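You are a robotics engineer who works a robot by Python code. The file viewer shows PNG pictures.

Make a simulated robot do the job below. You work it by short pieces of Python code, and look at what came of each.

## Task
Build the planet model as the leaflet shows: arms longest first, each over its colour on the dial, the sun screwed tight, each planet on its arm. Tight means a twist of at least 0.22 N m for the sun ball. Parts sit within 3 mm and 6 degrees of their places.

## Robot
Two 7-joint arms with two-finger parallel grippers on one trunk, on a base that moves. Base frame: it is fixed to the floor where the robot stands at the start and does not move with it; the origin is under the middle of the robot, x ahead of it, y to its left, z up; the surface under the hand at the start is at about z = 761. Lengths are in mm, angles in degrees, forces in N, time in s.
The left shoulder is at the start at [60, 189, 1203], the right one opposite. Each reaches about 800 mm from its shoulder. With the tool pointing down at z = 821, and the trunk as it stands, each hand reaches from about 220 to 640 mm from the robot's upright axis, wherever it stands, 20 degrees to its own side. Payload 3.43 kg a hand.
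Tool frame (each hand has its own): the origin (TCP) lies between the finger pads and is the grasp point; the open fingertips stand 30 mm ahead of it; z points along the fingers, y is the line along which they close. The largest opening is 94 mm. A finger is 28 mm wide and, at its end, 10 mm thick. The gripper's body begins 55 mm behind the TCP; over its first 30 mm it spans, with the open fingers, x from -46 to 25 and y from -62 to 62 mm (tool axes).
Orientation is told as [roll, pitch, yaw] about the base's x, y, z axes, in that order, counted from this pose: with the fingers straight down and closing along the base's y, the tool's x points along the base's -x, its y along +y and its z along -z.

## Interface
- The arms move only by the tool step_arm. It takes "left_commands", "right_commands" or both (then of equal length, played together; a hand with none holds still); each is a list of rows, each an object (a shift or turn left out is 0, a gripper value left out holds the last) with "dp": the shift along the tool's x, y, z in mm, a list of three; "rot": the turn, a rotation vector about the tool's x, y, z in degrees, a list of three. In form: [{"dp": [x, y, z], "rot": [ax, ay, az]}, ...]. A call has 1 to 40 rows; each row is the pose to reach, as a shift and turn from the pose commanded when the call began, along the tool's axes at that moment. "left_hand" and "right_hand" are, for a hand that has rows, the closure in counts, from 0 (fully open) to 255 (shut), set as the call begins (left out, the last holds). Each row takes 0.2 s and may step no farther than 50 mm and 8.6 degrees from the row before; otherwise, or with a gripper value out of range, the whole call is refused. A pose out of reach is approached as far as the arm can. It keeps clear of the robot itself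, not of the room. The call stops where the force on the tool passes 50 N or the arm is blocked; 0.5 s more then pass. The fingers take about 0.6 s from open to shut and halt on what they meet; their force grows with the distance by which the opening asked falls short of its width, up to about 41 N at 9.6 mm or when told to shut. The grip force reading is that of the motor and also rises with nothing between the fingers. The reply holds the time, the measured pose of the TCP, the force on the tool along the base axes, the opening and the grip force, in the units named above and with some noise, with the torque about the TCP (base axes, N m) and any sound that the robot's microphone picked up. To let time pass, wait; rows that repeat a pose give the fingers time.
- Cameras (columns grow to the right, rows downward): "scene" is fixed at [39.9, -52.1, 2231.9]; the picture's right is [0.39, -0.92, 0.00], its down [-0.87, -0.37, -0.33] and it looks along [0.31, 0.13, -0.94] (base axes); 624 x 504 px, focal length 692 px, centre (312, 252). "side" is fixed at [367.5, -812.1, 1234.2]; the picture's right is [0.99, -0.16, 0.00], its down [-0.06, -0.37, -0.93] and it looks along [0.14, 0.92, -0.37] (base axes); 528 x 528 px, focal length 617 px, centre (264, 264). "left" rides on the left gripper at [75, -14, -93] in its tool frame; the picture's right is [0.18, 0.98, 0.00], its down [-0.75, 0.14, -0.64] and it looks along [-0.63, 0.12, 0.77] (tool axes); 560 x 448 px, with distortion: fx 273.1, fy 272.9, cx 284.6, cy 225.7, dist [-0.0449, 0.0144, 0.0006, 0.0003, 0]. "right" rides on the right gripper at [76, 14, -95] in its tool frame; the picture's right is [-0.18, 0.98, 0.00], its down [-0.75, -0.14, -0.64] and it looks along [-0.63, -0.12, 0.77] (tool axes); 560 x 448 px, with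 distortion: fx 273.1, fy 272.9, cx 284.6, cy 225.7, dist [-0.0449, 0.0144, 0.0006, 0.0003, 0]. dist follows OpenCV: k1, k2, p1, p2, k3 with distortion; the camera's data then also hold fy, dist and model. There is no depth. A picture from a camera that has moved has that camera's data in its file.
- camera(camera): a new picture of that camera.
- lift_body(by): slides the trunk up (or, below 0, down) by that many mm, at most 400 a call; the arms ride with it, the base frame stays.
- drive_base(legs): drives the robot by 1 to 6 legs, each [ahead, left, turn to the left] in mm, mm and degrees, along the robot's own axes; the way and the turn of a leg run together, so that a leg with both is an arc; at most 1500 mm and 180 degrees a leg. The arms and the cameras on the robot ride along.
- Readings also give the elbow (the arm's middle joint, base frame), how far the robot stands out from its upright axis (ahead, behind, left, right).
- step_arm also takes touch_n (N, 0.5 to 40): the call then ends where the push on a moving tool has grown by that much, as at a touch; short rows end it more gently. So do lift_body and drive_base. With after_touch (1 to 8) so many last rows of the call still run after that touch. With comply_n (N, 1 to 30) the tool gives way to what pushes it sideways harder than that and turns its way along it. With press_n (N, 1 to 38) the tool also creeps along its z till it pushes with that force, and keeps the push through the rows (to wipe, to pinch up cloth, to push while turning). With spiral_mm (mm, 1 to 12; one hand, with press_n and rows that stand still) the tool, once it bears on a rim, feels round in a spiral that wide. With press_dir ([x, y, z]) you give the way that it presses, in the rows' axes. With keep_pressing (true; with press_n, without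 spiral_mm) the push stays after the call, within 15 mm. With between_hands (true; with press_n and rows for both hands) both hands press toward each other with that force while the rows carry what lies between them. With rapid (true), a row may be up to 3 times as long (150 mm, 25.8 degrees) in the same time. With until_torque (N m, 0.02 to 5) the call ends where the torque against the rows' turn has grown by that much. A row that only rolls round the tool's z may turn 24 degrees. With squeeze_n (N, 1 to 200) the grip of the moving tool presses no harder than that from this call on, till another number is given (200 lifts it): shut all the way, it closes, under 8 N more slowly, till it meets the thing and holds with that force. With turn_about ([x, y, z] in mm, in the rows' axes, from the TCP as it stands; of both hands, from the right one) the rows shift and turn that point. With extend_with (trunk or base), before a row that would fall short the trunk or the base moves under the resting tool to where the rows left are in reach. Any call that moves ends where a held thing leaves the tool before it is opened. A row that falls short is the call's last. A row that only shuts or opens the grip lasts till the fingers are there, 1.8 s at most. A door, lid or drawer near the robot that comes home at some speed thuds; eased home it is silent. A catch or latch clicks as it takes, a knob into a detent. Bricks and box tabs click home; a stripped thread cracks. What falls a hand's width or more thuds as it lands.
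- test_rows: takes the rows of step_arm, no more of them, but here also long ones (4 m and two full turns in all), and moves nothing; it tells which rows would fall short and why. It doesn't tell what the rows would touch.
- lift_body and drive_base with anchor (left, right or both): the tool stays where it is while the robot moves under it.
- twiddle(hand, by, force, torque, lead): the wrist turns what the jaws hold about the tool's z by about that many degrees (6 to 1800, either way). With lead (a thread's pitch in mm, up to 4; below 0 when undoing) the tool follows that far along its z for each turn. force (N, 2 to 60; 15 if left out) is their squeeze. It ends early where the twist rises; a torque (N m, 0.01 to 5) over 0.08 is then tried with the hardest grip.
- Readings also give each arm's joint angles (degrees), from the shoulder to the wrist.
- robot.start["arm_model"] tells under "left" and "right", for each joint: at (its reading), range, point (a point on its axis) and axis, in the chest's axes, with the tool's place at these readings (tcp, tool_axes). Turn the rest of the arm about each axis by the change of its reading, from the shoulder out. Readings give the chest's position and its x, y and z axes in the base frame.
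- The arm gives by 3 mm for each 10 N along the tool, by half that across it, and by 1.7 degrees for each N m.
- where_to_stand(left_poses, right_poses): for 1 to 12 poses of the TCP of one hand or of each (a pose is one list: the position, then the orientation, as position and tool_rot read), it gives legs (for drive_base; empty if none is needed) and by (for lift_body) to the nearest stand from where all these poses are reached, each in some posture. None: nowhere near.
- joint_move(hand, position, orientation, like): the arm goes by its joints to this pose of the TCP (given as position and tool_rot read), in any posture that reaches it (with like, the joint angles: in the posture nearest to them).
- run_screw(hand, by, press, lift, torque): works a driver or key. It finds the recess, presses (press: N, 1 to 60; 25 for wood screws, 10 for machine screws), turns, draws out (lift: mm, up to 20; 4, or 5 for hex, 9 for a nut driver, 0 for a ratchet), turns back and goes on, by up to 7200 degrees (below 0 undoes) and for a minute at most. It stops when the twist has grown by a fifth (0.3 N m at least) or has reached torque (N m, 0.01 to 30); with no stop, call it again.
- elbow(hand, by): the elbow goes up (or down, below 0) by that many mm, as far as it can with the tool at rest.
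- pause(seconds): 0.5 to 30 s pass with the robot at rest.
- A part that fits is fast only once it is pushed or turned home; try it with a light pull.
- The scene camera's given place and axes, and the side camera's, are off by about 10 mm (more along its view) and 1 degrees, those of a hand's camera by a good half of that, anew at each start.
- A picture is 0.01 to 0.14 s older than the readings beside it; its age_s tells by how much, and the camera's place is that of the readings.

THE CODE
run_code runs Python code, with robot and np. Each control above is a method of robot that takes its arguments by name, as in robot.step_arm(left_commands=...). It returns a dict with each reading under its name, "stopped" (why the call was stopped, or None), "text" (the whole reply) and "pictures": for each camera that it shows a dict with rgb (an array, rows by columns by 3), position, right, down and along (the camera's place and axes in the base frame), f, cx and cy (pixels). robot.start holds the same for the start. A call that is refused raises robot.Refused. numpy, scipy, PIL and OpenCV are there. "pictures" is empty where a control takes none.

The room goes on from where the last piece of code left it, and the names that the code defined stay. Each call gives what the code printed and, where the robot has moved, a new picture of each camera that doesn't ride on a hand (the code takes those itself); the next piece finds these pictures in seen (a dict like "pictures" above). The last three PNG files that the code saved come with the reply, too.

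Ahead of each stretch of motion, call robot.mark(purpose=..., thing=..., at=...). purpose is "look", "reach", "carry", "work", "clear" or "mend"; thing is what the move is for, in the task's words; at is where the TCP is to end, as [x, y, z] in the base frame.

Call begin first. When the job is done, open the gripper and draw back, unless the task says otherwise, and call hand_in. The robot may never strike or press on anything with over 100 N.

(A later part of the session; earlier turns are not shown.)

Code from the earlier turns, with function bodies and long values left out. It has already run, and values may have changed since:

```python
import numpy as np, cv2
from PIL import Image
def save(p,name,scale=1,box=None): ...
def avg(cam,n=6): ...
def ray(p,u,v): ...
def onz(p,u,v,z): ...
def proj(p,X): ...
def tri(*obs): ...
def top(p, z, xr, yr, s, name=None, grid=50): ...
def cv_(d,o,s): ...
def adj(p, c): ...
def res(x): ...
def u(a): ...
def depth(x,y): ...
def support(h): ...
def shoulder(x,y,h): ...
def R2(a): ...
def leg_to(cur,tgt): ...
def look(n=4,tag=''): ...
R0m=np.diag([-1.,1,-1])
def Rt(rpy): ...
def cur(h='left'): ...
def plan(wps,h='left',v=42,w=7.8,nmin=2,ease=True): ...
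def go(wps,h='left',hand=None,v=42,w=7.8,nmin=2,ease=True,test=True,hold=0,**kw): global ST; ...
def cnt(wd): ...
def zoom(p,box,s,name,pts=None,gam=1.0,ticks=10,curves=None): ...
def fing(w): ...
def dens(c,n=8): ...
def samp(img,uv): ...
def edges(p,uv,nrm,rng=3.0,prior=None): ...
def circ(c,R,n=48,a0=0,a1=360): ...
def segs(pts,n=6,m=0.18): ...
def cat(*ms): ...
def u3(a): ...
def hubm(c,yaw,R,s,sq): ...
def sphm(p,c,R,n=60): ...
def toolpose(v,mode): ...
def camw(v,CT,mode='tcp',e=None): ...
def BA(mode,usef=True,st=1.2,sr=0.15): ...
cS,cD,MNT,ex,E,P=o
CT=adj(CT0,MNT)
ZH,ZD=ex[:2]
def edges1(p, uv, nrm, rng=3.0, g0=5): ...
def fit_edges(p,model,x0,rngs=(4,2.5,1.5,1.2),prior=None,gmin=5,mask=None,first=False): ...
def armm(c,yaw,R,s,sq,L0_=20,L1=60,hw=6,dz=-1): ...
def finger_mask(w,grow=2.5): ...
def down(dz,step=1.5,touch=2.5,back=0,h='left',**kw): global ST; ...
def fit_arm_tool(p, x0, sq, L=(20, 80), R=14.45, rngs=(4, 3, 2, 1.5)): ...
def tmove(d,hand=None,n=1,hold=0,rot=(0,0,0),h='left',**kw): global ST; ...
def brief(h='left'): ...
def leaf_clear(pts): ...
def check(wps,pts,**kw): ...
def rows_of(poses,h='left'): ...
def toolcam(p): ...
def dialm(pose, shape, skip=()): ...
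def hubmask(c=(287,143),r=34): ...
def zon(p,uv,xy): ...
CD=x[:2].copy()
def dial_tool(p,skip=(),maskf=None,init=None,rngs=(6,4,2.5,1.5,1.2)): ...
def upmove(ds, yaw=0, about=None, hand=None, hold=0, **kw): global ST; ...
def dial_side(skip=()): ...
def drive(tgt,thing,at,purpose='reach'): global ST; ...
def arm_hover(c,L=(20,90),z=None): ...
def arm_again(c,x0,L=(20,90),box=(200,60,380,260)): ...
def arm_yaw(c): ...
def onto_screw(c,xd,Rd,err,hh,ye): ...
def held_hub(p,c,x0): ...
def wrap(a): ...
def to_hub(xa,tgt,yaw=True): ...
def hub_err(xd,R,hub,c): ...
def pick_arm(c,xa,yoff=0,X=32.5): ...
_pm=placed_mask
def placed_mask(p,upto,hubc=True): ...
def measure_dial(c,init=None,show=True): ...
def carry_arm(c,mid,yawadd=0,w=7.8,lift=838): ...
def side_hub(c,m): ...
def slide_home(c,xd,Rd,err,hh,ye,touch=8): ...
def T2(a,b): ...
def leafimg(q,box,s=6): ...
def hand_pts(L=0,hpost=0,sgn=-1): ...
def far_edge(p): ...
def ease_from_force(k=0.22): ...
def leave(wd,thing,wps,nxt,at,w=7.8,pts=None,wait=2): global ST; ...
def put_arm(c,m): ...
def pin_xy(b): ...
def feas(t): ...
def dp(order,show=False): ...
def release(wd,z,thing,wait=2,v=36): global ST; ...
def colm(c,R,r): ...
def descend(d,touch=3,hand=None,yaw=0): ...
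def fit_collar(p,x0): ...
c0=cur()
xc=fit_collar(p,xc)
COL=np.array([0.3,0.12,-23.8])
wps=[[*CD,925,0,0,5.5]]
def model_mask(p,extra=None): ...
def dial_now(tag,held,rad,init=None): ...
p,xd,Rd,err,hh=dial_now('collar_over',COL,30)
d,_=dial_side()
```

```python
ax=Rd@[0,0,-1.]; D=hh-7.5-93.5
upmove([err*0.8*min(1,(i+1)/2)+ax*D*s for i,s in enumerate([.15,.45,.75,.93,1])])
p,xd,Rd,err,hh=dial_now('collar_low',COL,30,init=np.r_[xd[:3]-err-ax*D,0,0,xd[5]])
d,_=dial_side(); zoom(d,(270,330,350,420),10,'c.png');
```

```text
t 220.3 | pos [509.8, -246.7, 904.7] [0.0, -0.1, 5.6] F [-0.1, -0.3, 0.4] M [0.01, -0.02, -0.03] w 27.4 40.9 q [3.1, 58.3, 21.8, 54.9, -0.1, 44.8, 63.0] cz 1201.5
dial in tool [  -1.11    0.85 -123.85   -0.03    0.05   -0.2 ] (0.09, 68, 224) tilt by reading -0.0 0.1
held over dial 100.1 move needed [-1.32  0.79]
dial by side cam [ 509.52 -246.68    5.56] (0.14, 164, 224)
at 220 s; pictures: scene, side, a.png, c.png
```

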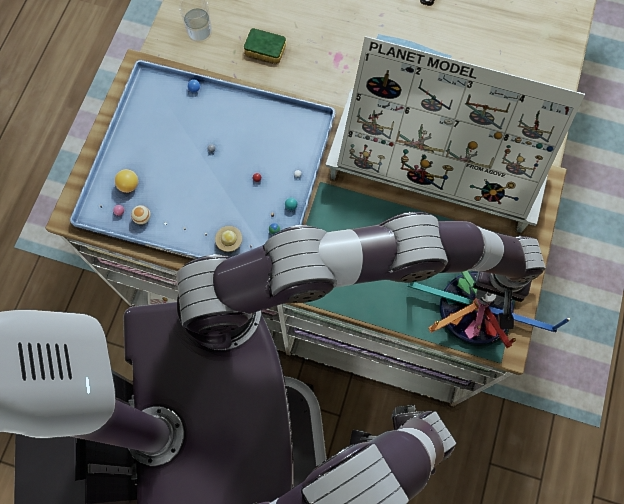

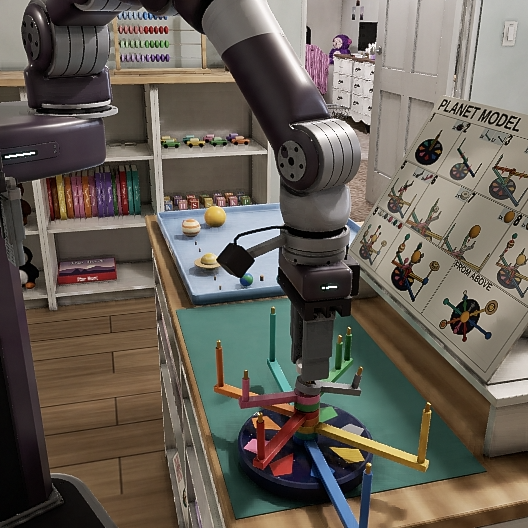

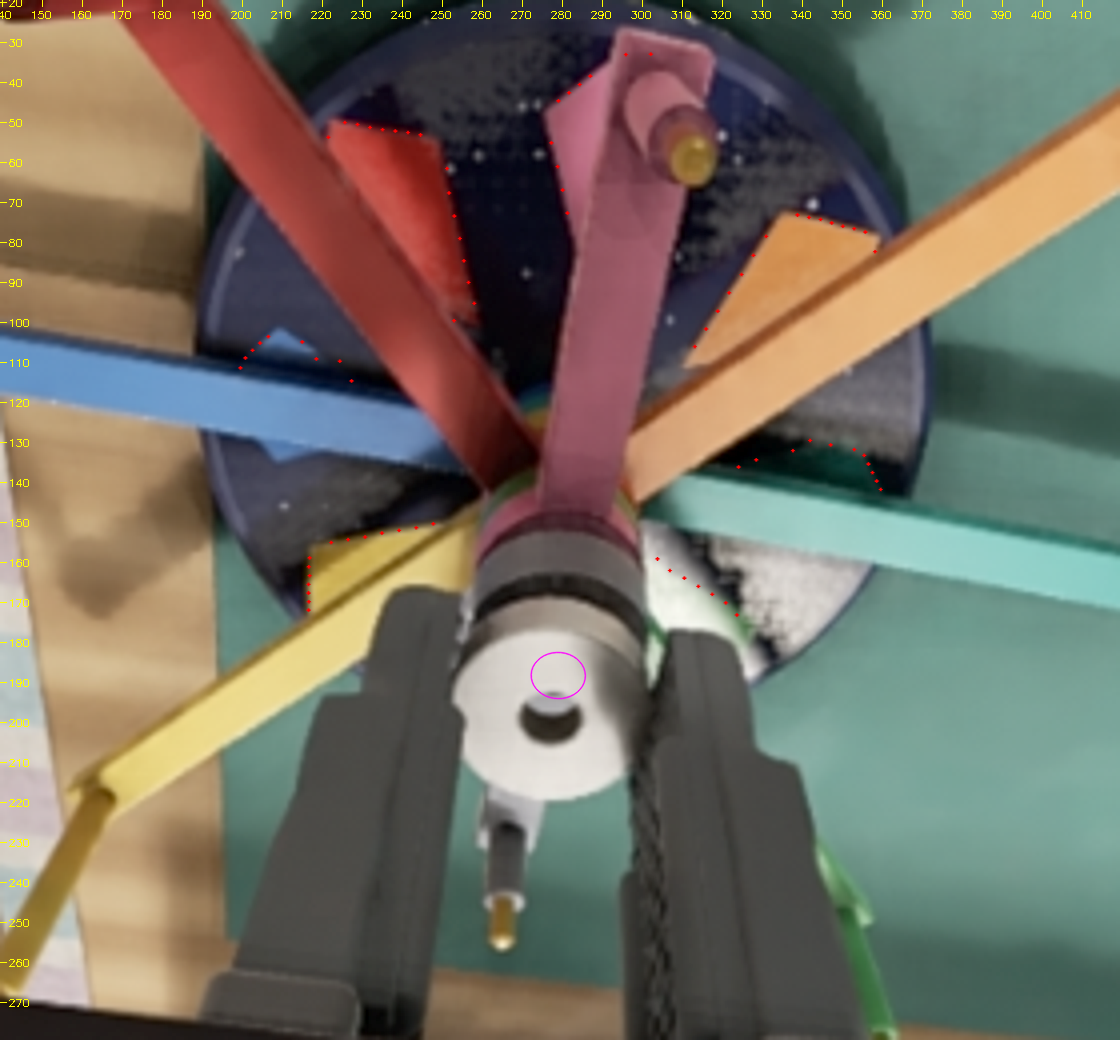

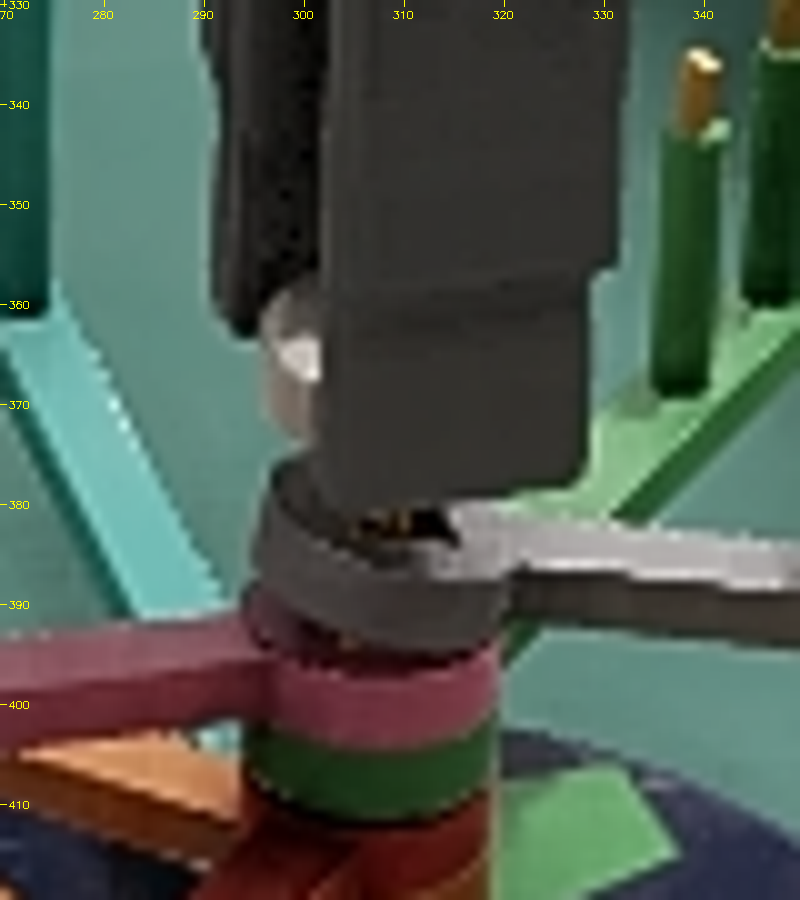

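```python
ax=Rd@[0,0,-1.]
upmove([err*0.6+ax*0.4,err+ax*1.0],touch_n=4)
p,xd,Rd,err,hh=dial_now('collar_low2',COL,30,init=np.r_[xd[:3]-err-ax*1,0,0,xd[5]])
assert np.linalg.norm(err)<1.1
robot.mark(purpose='work',thing='collar',at=[float(CD[0]),float(CD[1]),885.])
D=hh-79.5; z0=cur()[2]
upmove([err+ax*d for d in [1,2.5,4,6,9,12,15,D-2.5,D-1,D,D+1,D+2,D+3,D+4]],touch_n=7)
p,xd,Rd,err,hh=dial_now('collar_seat',COL,30,init=np.r_[xd[:3]-err-ax*(z0-cur()[2]),0,0,xd[5]])
d,_=dial_side(); zoom(d,(250,330,370,450),8,'c.png');
```

```text
t 221.0 | pos [508.7, -243.9, 903.9] [0.0, 0.0, 5.6] F [0.2, -0.4, 0.2] M [0.01, 0.04, 0.02] w 27.4 40.9 q [3.1, 58.0, 22.1, 55.3, -0.1, 44.4, 63.0] cz 1201.5
dial in tool [   0.3    -0.58 -122.93    0.     -0.02   -0.14] (0.1, 60, 224) tilt by reading -0.0 0.0
held over dial 99.1 move needed [-0.03 -0.71]
t 224.6 | pos [508.2, -244.9, 884.7] [-0.1, 0.0, 5.6] F [0.0, 0.0, 1.2] M [-0.04, 0.0, -0.01] w 27.4 41.1 q [3.1, 61.2, 21.9, 53.3, 0.0, 43.4, 63.0] cz 1201.5
  >> ["stopped in row 14 (left hand): the force on the tool changed by as much as was asked; the commanded pose now lies on the row's line, as far along as the tool got"]
dial in tool [   0.01    0.52 -103.17    0.13   -0.02   -0.14] (0.1, 64, 224) tilt by reading 0.1 0.0
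held over dial 79.4 move needed [-0.32  0.22]
dial by side cam [ 509.51 -246.67    5.56] (0.16, 166, 224)
at 225 s; pictures: scene, side, a.png, c.png
```

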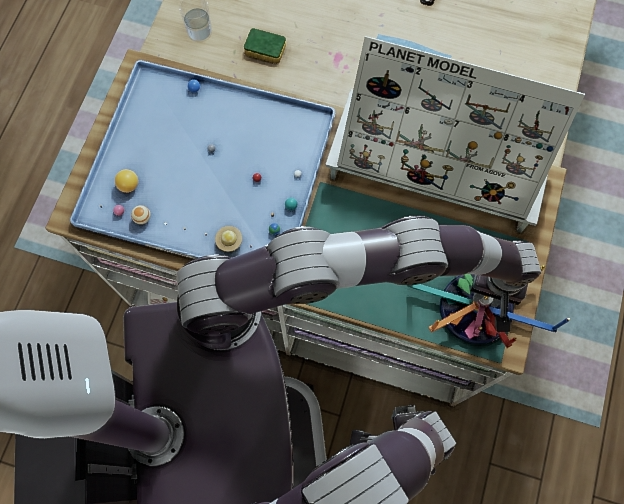

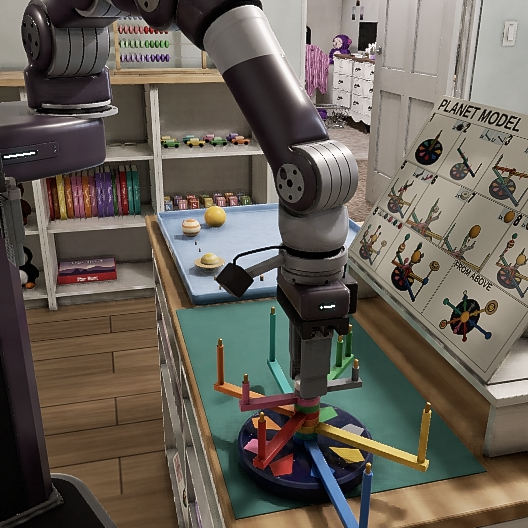

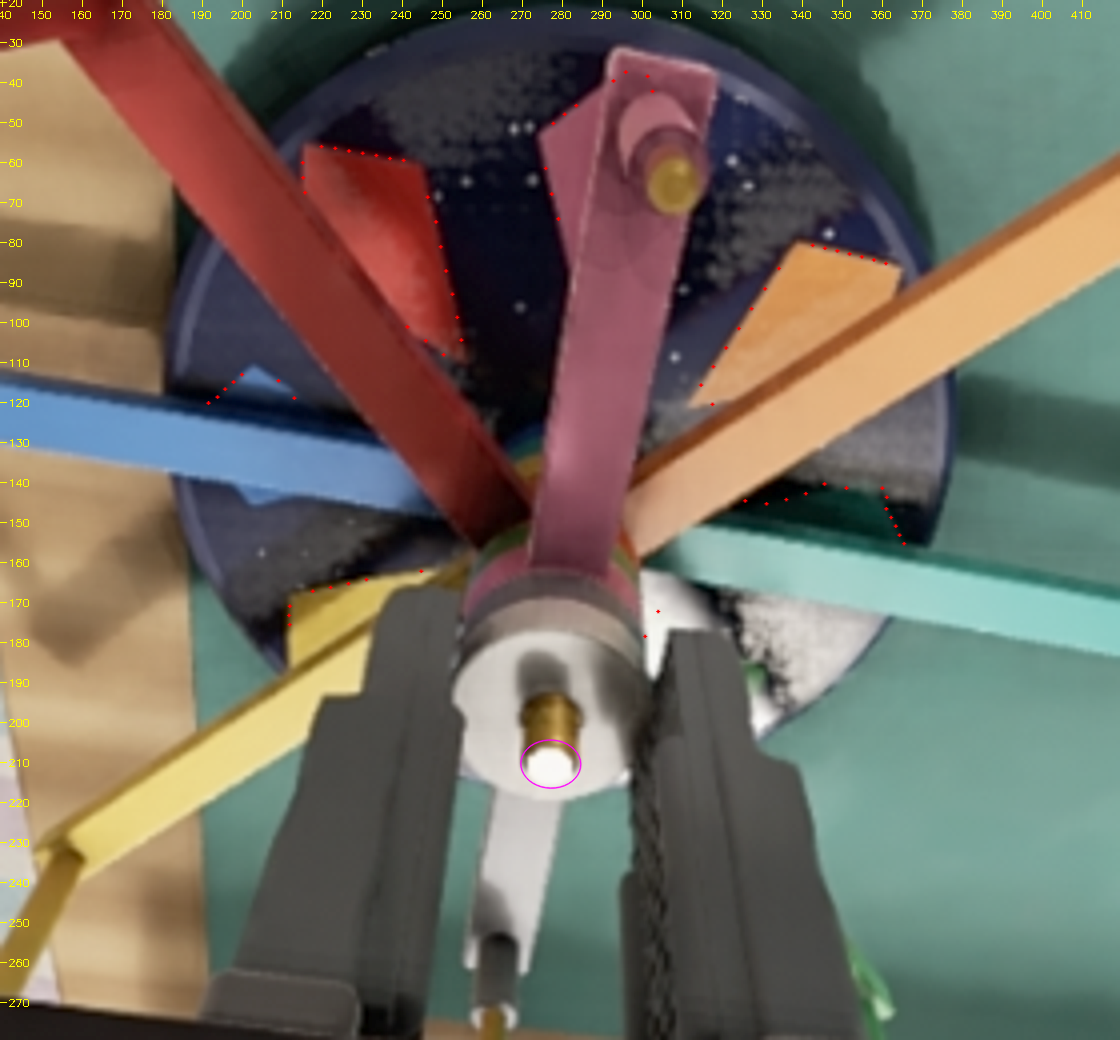

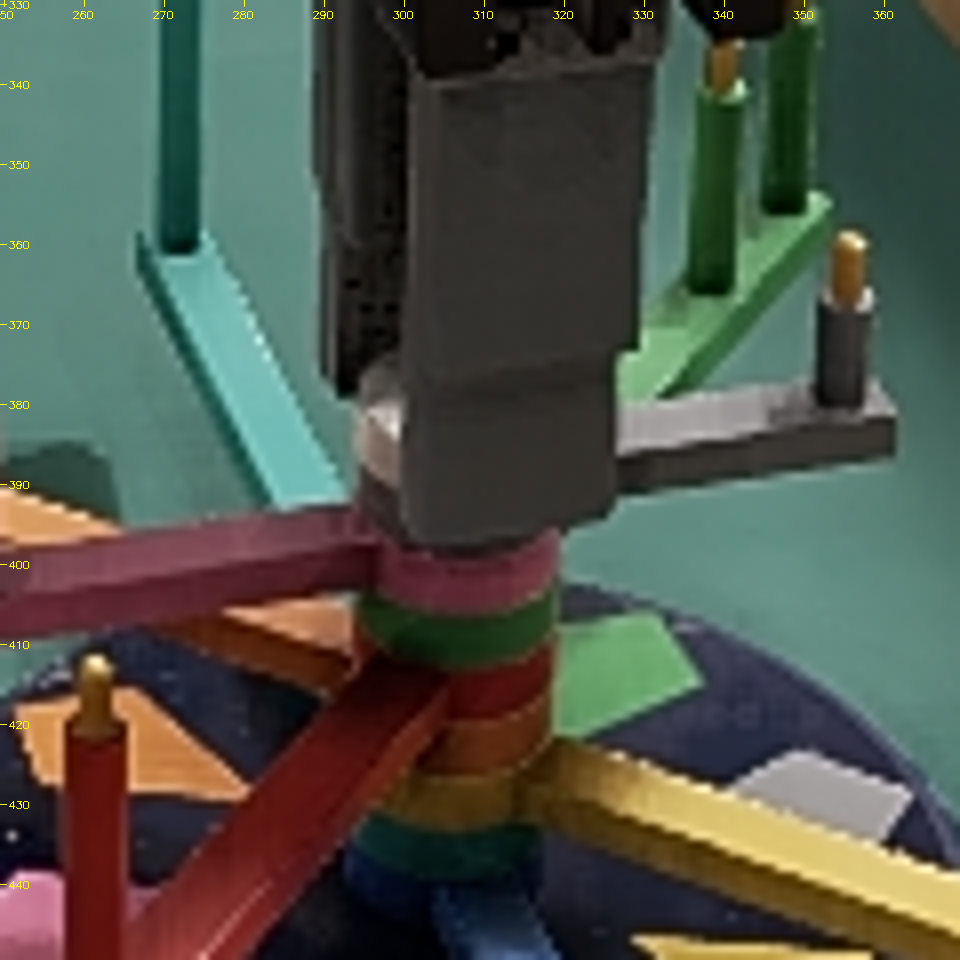

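```python
c0=cur(); g=P['sun'][:2]
leave(62,'collar',[[c0[0],c0[1],930,0,0,c0[5]],[520,-20,935,0,0,50],[510,330,915,0,0,135],[*g,858,0,0,200]],'sun',[*g,808],w=8.2,wait=1)
def fit_ball(p,x0,R=None,zs=1.0,rngs=(6,4,2.5,1.5),box=None,show=True,grow=1.5):
    qq=toolcam(p); fm=finger_mask(p['w'],grow); x0=np.array(x0,float)
    if R is None:
        x,e,inf=fit_edges(qq,lambda x:sphm(qq,np.r_[x[:2],x0[2]],x[2],90),[*x0[:2],x0[3]],rngs=rngs,mask=fm); x=np.r_[x[:2],x0[2],x[2]]
    else:
        x,e,inf=fit_edges(qq,lambda x:sphm(qq,x,R,90),x0[:3],rngs=rngs,mask=fm,prior=lambda x:[(x[2]-x0[2])/zs]); x=np.r_[x,R]
    print('ball',x,inf)
    if show:
        c_=proj(qq,x[:3]); r=max(45,int(x[3]*3.2)); zoom(p,(int(c_[0]-r),int(c_[1]-r),int(c_[0]+r),int(c_[1]+r)),450/r,'a.png',pts=e)
    return x
def expect(p,X): return (Rt(p['rot'])@R0m).T@(np.array(X)-p['tcp'])
p=look(tag='sun_hover'); save(p,'l.png',2)
xb=fit_ball(p,[*expect(p,P['sun']),25.5]); print(expect(p,P['sun']))
```

```text
rows 27 leaflet clearance 102 at [514.52 232.5  923.8    0.     0.   110.34] radius 283.0 512.0
t 226.2 | pos [509.3, -244.4, 926.7] [0.0, 0.0, 5.6] F [0.1, 0.5, 0.3] M [0.04, 0.02, 0.05] w 62.3 0.1 q [3.2, 54.7, 21.8, 57.1, 0.0, 46.2, 62.9] cz 1201.5
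t 232.8 | pos [473.1, 581.9, 861.3] [-0.1, 0.2, -160.0] F [-0.3, -0.2, 0.0] M [0.0, 0.0, -0.01] w 62.3 0.1 q [119.0, 52.7, 31.0, 64.8, 0.3, 31.3, 141.1] cz 1200.6
ball [ -2.87   1.07 -73.26  25.89] (0.09, 85, 90)
[ -0.32   0.35 -73.26]
at 233 s; pictures: scene, side, l.png, a.png
```

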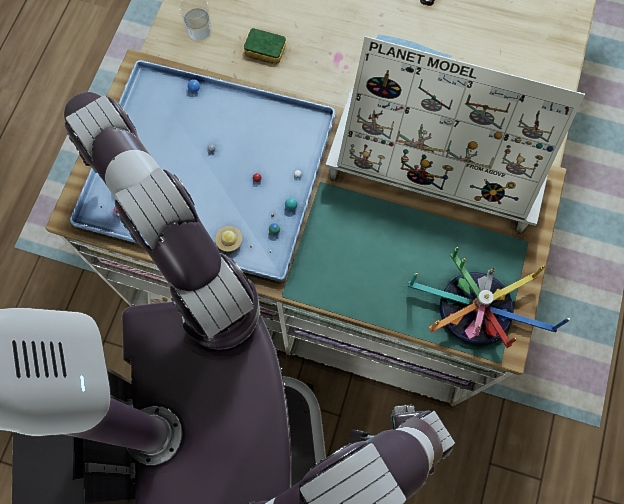

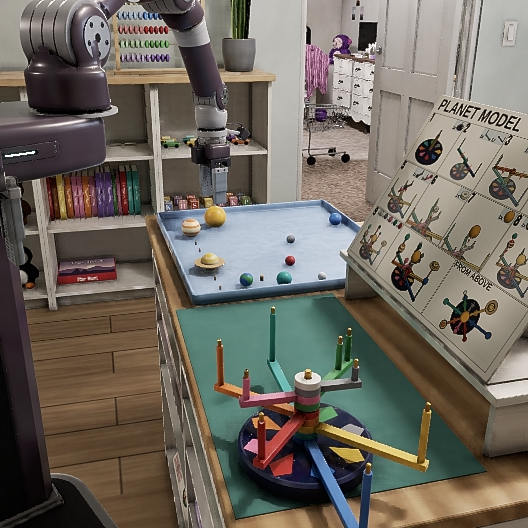

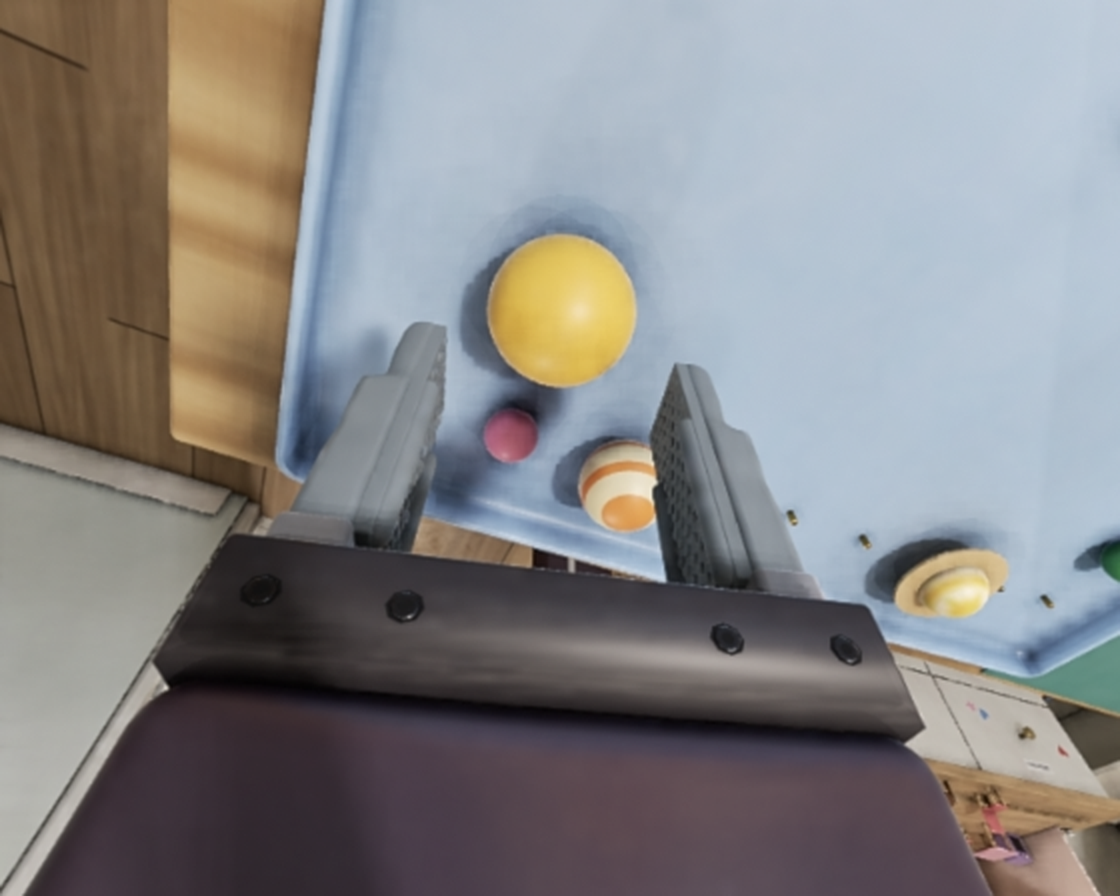

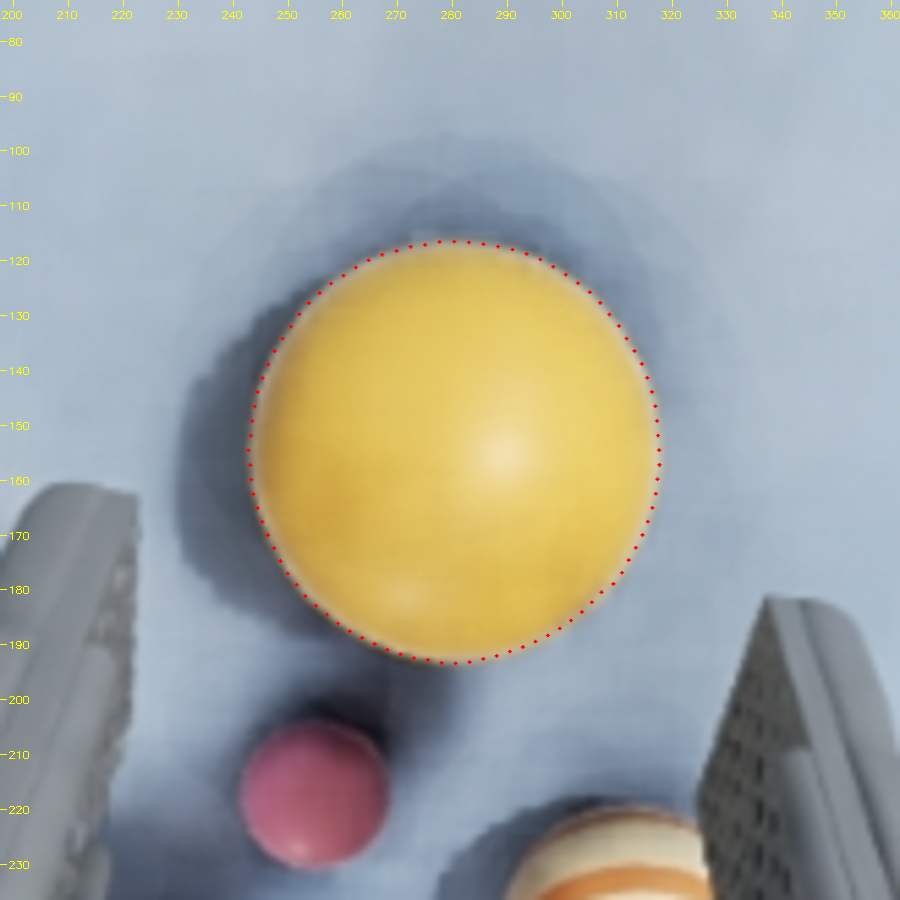

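```python
d=xb[:3]-np.array([0,0,-19]); 
upmove([d*[s2,s2,s] for s,s2 in[(.08,.3),(.25,.7),(.5,1),(.75,1),(.93,1),(1,1)]])
p=look(tag='sun_low'); print(fit_ball(p,[0,0,-19,26],show=False)); xb=fit_ball(p,[0,0,-19],R=25.95,zs=3); save(p,'l.png',2)
```

```text
t 234.4 | pos [475.4, 580.8, 807.3] [-0.1, 0.2, -160.0] F [0.6, -0.5, -0.8] M [-0.01, -0.04, 0.03] w 62.3 0.0 q [118.7, 62.6, 30.0, 58.2, 0.4, 29.0, 141.4] cz 1200.6
ball [  0.08  -0.36 -19.    25.93] (0.16, 74, 90)
[  0.08  -0.36 -19.    25.93]
ball [  0.14  -0.36 -19.09  25.95] (0.16, 74, 90)
at 234 s; pictures: scene, side, a.png, l.png
```

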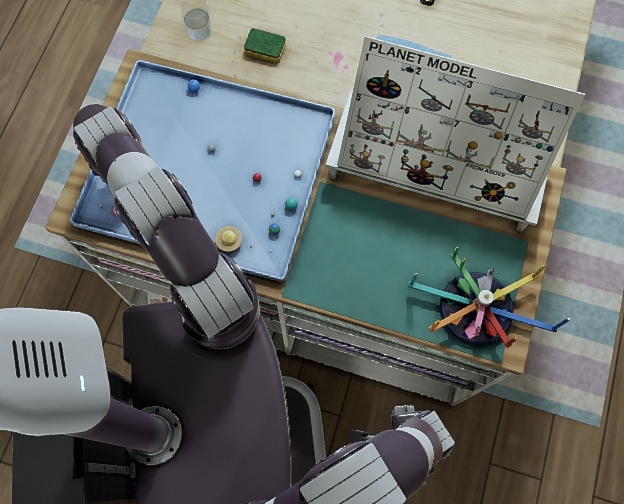

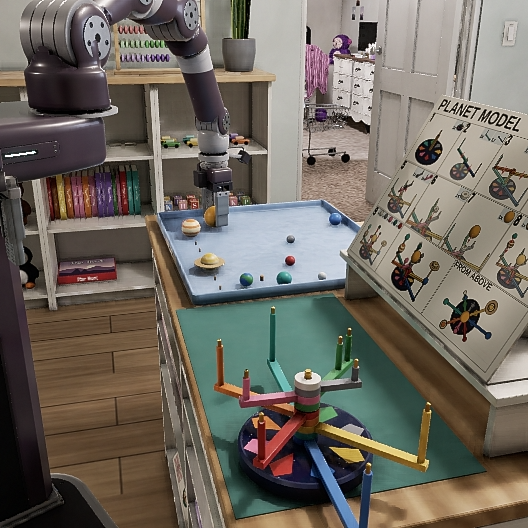

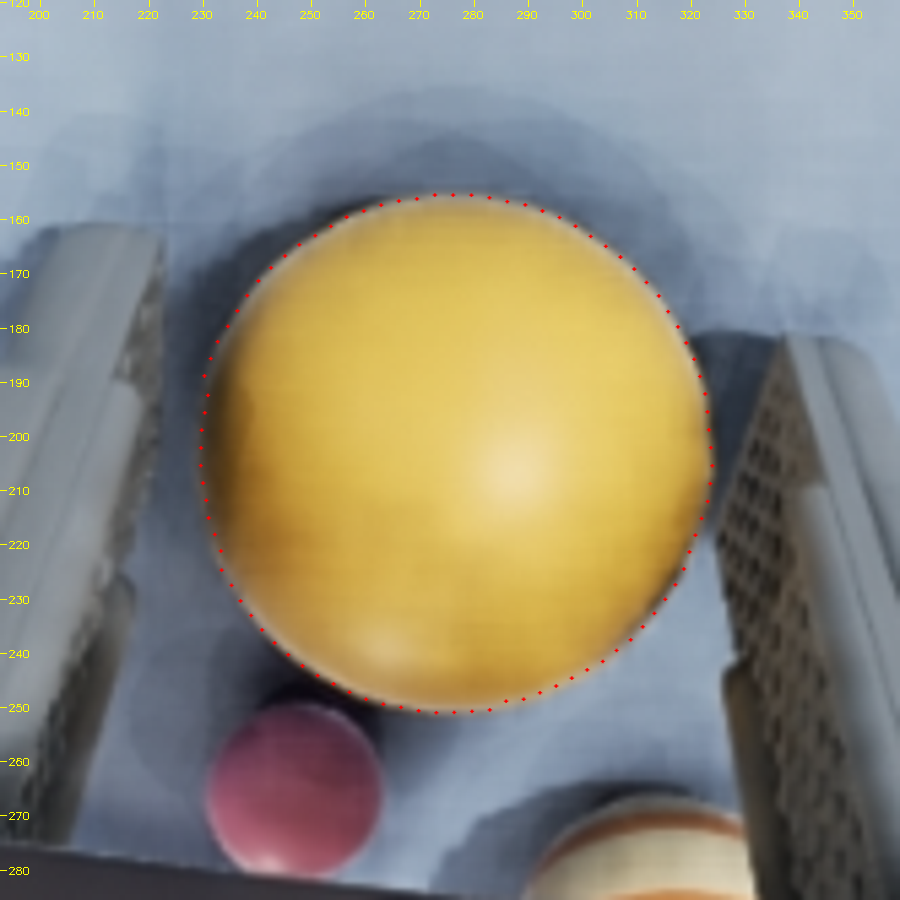

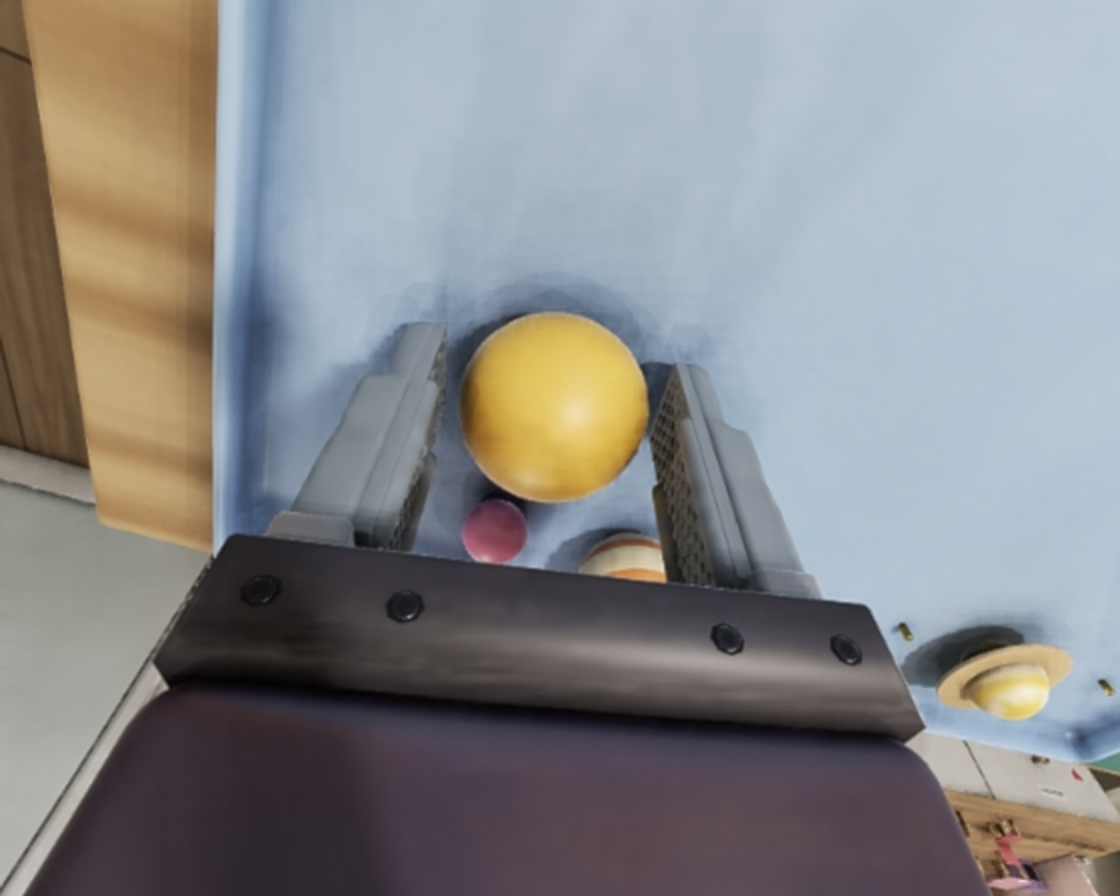

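```python
upmove([[0,0,0]],hand=255,hold=3)
p=look(tag='sun_held'); xb=fit_ball(p,xb,R=25.95,zs=0.5); Image.open('a.png').save('b.png')
c0=cur(); robot.mark(purpose='carry',thing='sun',at=[float(CD[0]),float(CD[1]),917.])
wps=[[c0[0],c0[1],845,0,0,200],[510,380,925,0,0,178],[525,100,955,0,0,135],[515,-130,952,0,0,108],[*CD,934,0,0,100]]
assert check(wps,hand_pts())>22
go(wps)
p,xd,Rd,err,hh=dial_now('sun_over',xb[:3],52); Image.open('a.png').save('d.png')
xb2=fit_ball(p,xb,R=25.95,zs=0.5,show=False)
d,_=dial_side(); zoom(d,(250,300,370,440),7,'c.png');
```

```text
t 235.6 | pos [476.3, 582.0, 807.2] [-0.1, 0.1, -160.1] F [0.3, 0.4, 0.3] M [-0.01, -0.01, -0.01] w 49.0 41.1 q [118.5, 62.6, 29.9, 58.1, 0.2, 29.2, 141.6] cz 1200.6
ball [ -0.02  -0.09 -19.12  25.95] (0.18, 49, 90)
rows 24 leaflet clearance 92 at [520.4  240.49 946.06   0.     0.   156.76] radius 290.0 514.0
t 241.4 | pos [513.0, -248.4, 936.4] [-0.1, -0.1, 100.3] F [0.0, 0.1, -0.3] M [-0.02, -0.01, 0.01] w 49.0 40.7 q [3.2, 55.4, 20.4, 56.2, -0.1, 48.0, 157.6] cz 1200.9
dial in tool [   3.74    3.37 -154.08    0.3     0.04  -94.78] (0.08, 91, 224) tilt by reading 0.1 0.1
held over dial 135.0 move needed [3.85 2.76]
ball [  0.39   0.03 -19.43  25.95] (0.19, 52, 90)
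dial by side cam [ 509.52 -246.67    5.55] (0.16, 161, 224)
at 241 s; pictures: scene, side, a.png, d.png, c.png
```

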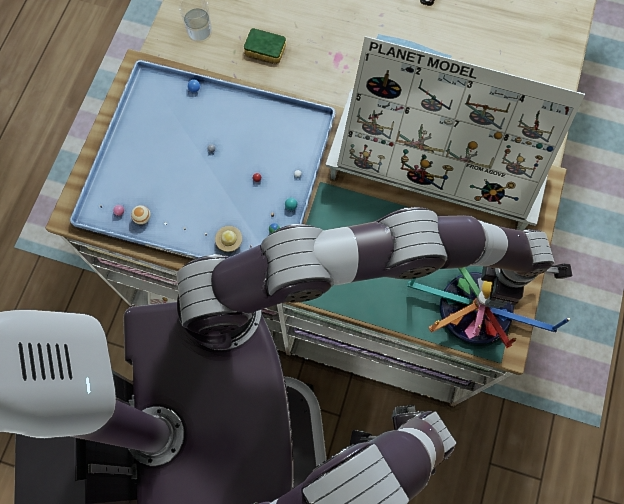

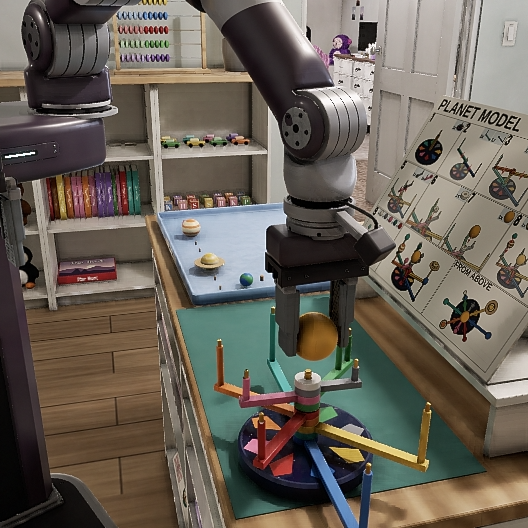

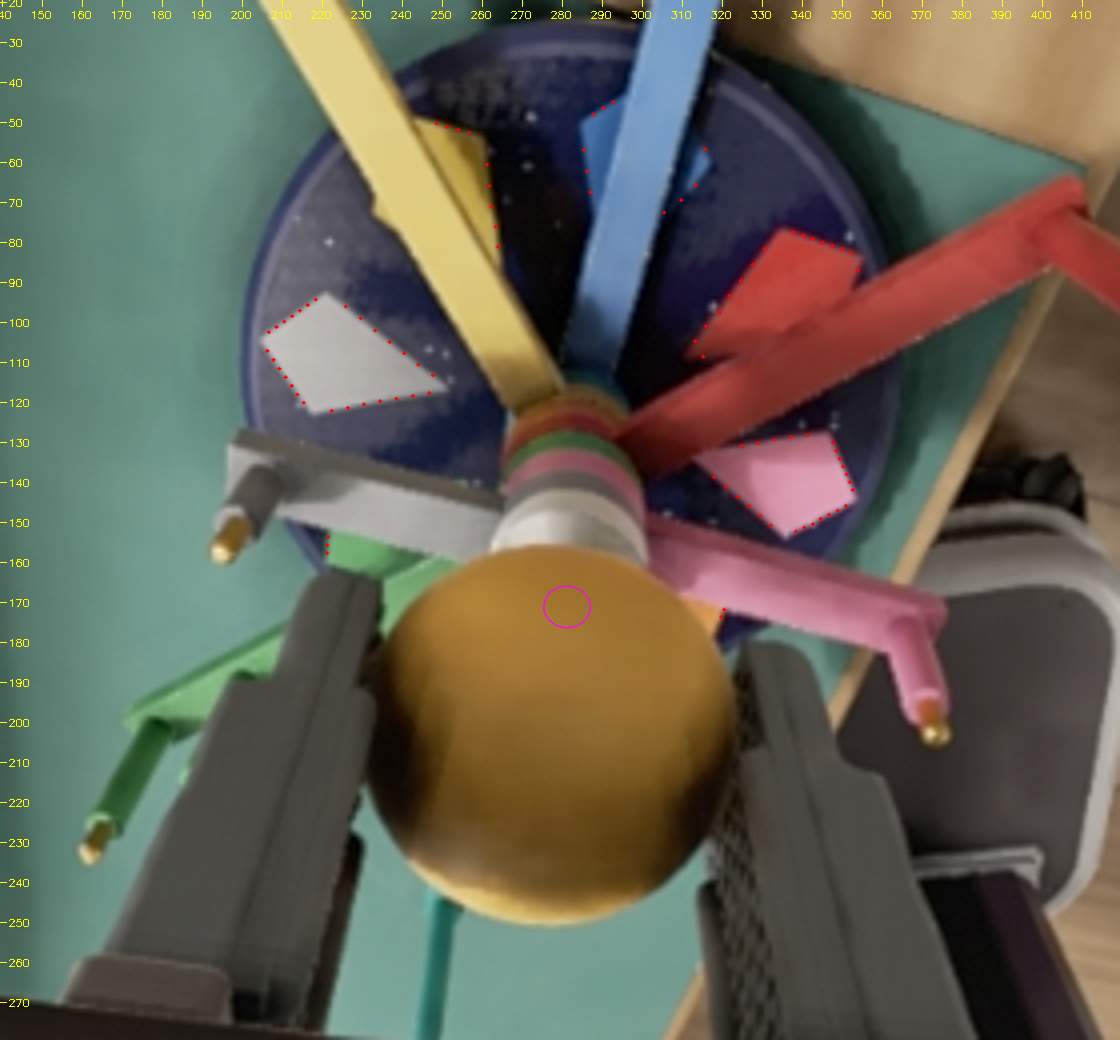

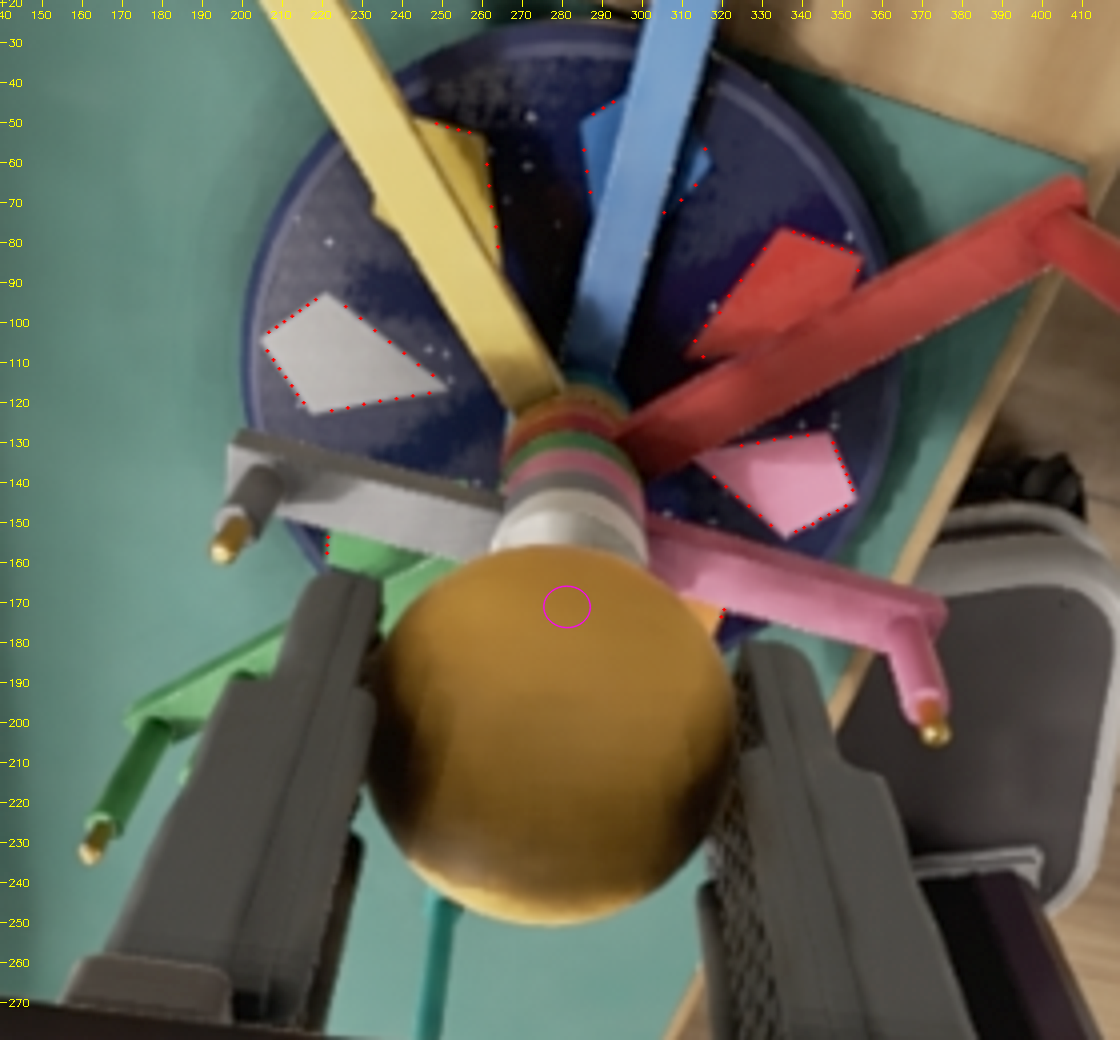

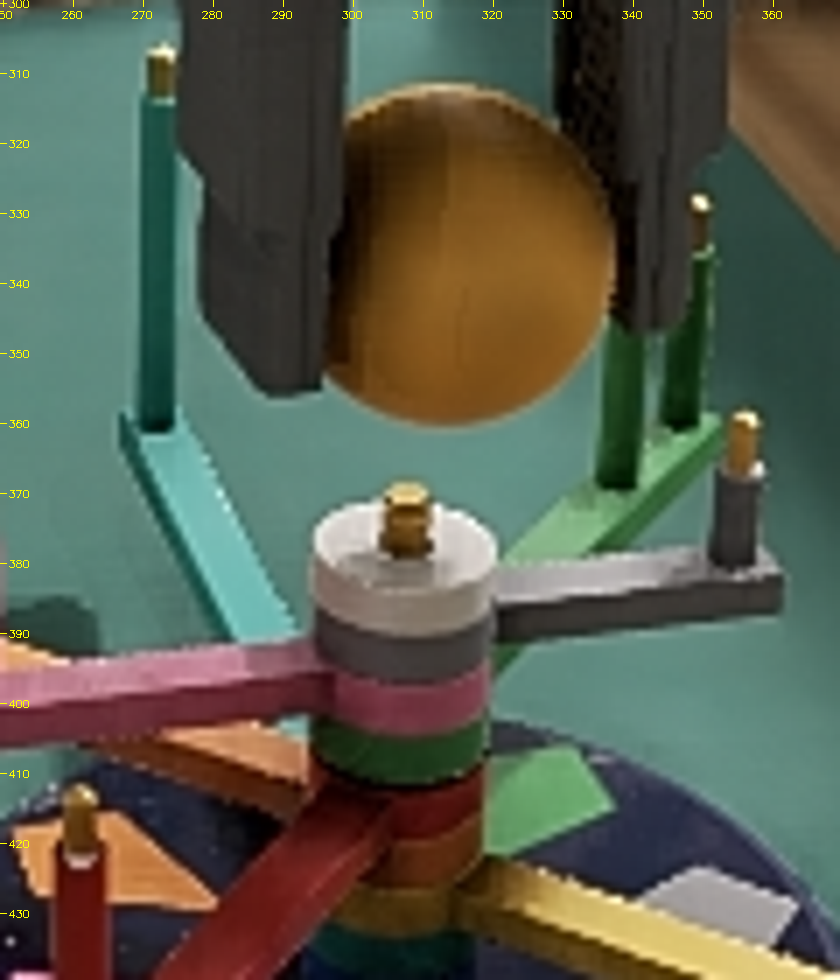

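```python
SUN=np.array([0.1,-0.05,-19.2])
ax=Rd@[0,0,-1.]; D=hh-119.5
upmove([err*0.85*min(1,(i+1)/2)+ax*D*s for i,s in enumerate([.15,.45,.75,.93,1])])
p,xd,Rd,err,hh=dial_now('sun_low',SUN,52,init=np.r_[xd[:3]-err-ax*D,0,0,xd[5]])
def side_ball(X0,R,mask=None):
    d=adj(avg('side',3),cD)
    x,e,inf=fit_edges(d,lambda x:sphm(d,np.r_[x[:2],X0[2]],x[2],90),[*X0[:2],R],rngs=(3,2,1.2),prior=lambda x:[(x[2]-R)/0.1]); print('side cam ball',x,inf,'off',x[:2]-X0[:2])
    c_=proj(d,X0); zoom(d,(int(c_[0]-50),int(c_[1]-40),int(c_[0]+50),int(c_[1]+60)),8,'c.png',pts=e); return x
side_ball(np.r_[CD,ZD+hh],26); print('hand cam off (world)',-R2(p['rot'][2])@err[:2])
```

```text
t 242.9 | pos [508.2, -243.6, 918.2] [-0.1, -0.2, 100.3] F [-0.5, 0.9, -0.8] M [-0.01, 0.01, 0.0] w 49.0 41.0 q [3.0, 56.2, 21.5, 56.6, -0.1, 45.7, 157.9] cz 1200.9
dial in tool [  -0.73   -0.6  -137.61    0.29    0.13  -94.77] (0.08, 88, 224) tilt by reading 0.1 0.2
held over dial 118.4 move needed [-0.56 -1.15]
side cam ball [ 508.64 -246.9    25.25] (0.3, 61, 90) off [-0.86 -0.27]
hand cam off (world) [-1.23  0.34]
at 243 s; pictures: scene, side, a.png, c.png
```

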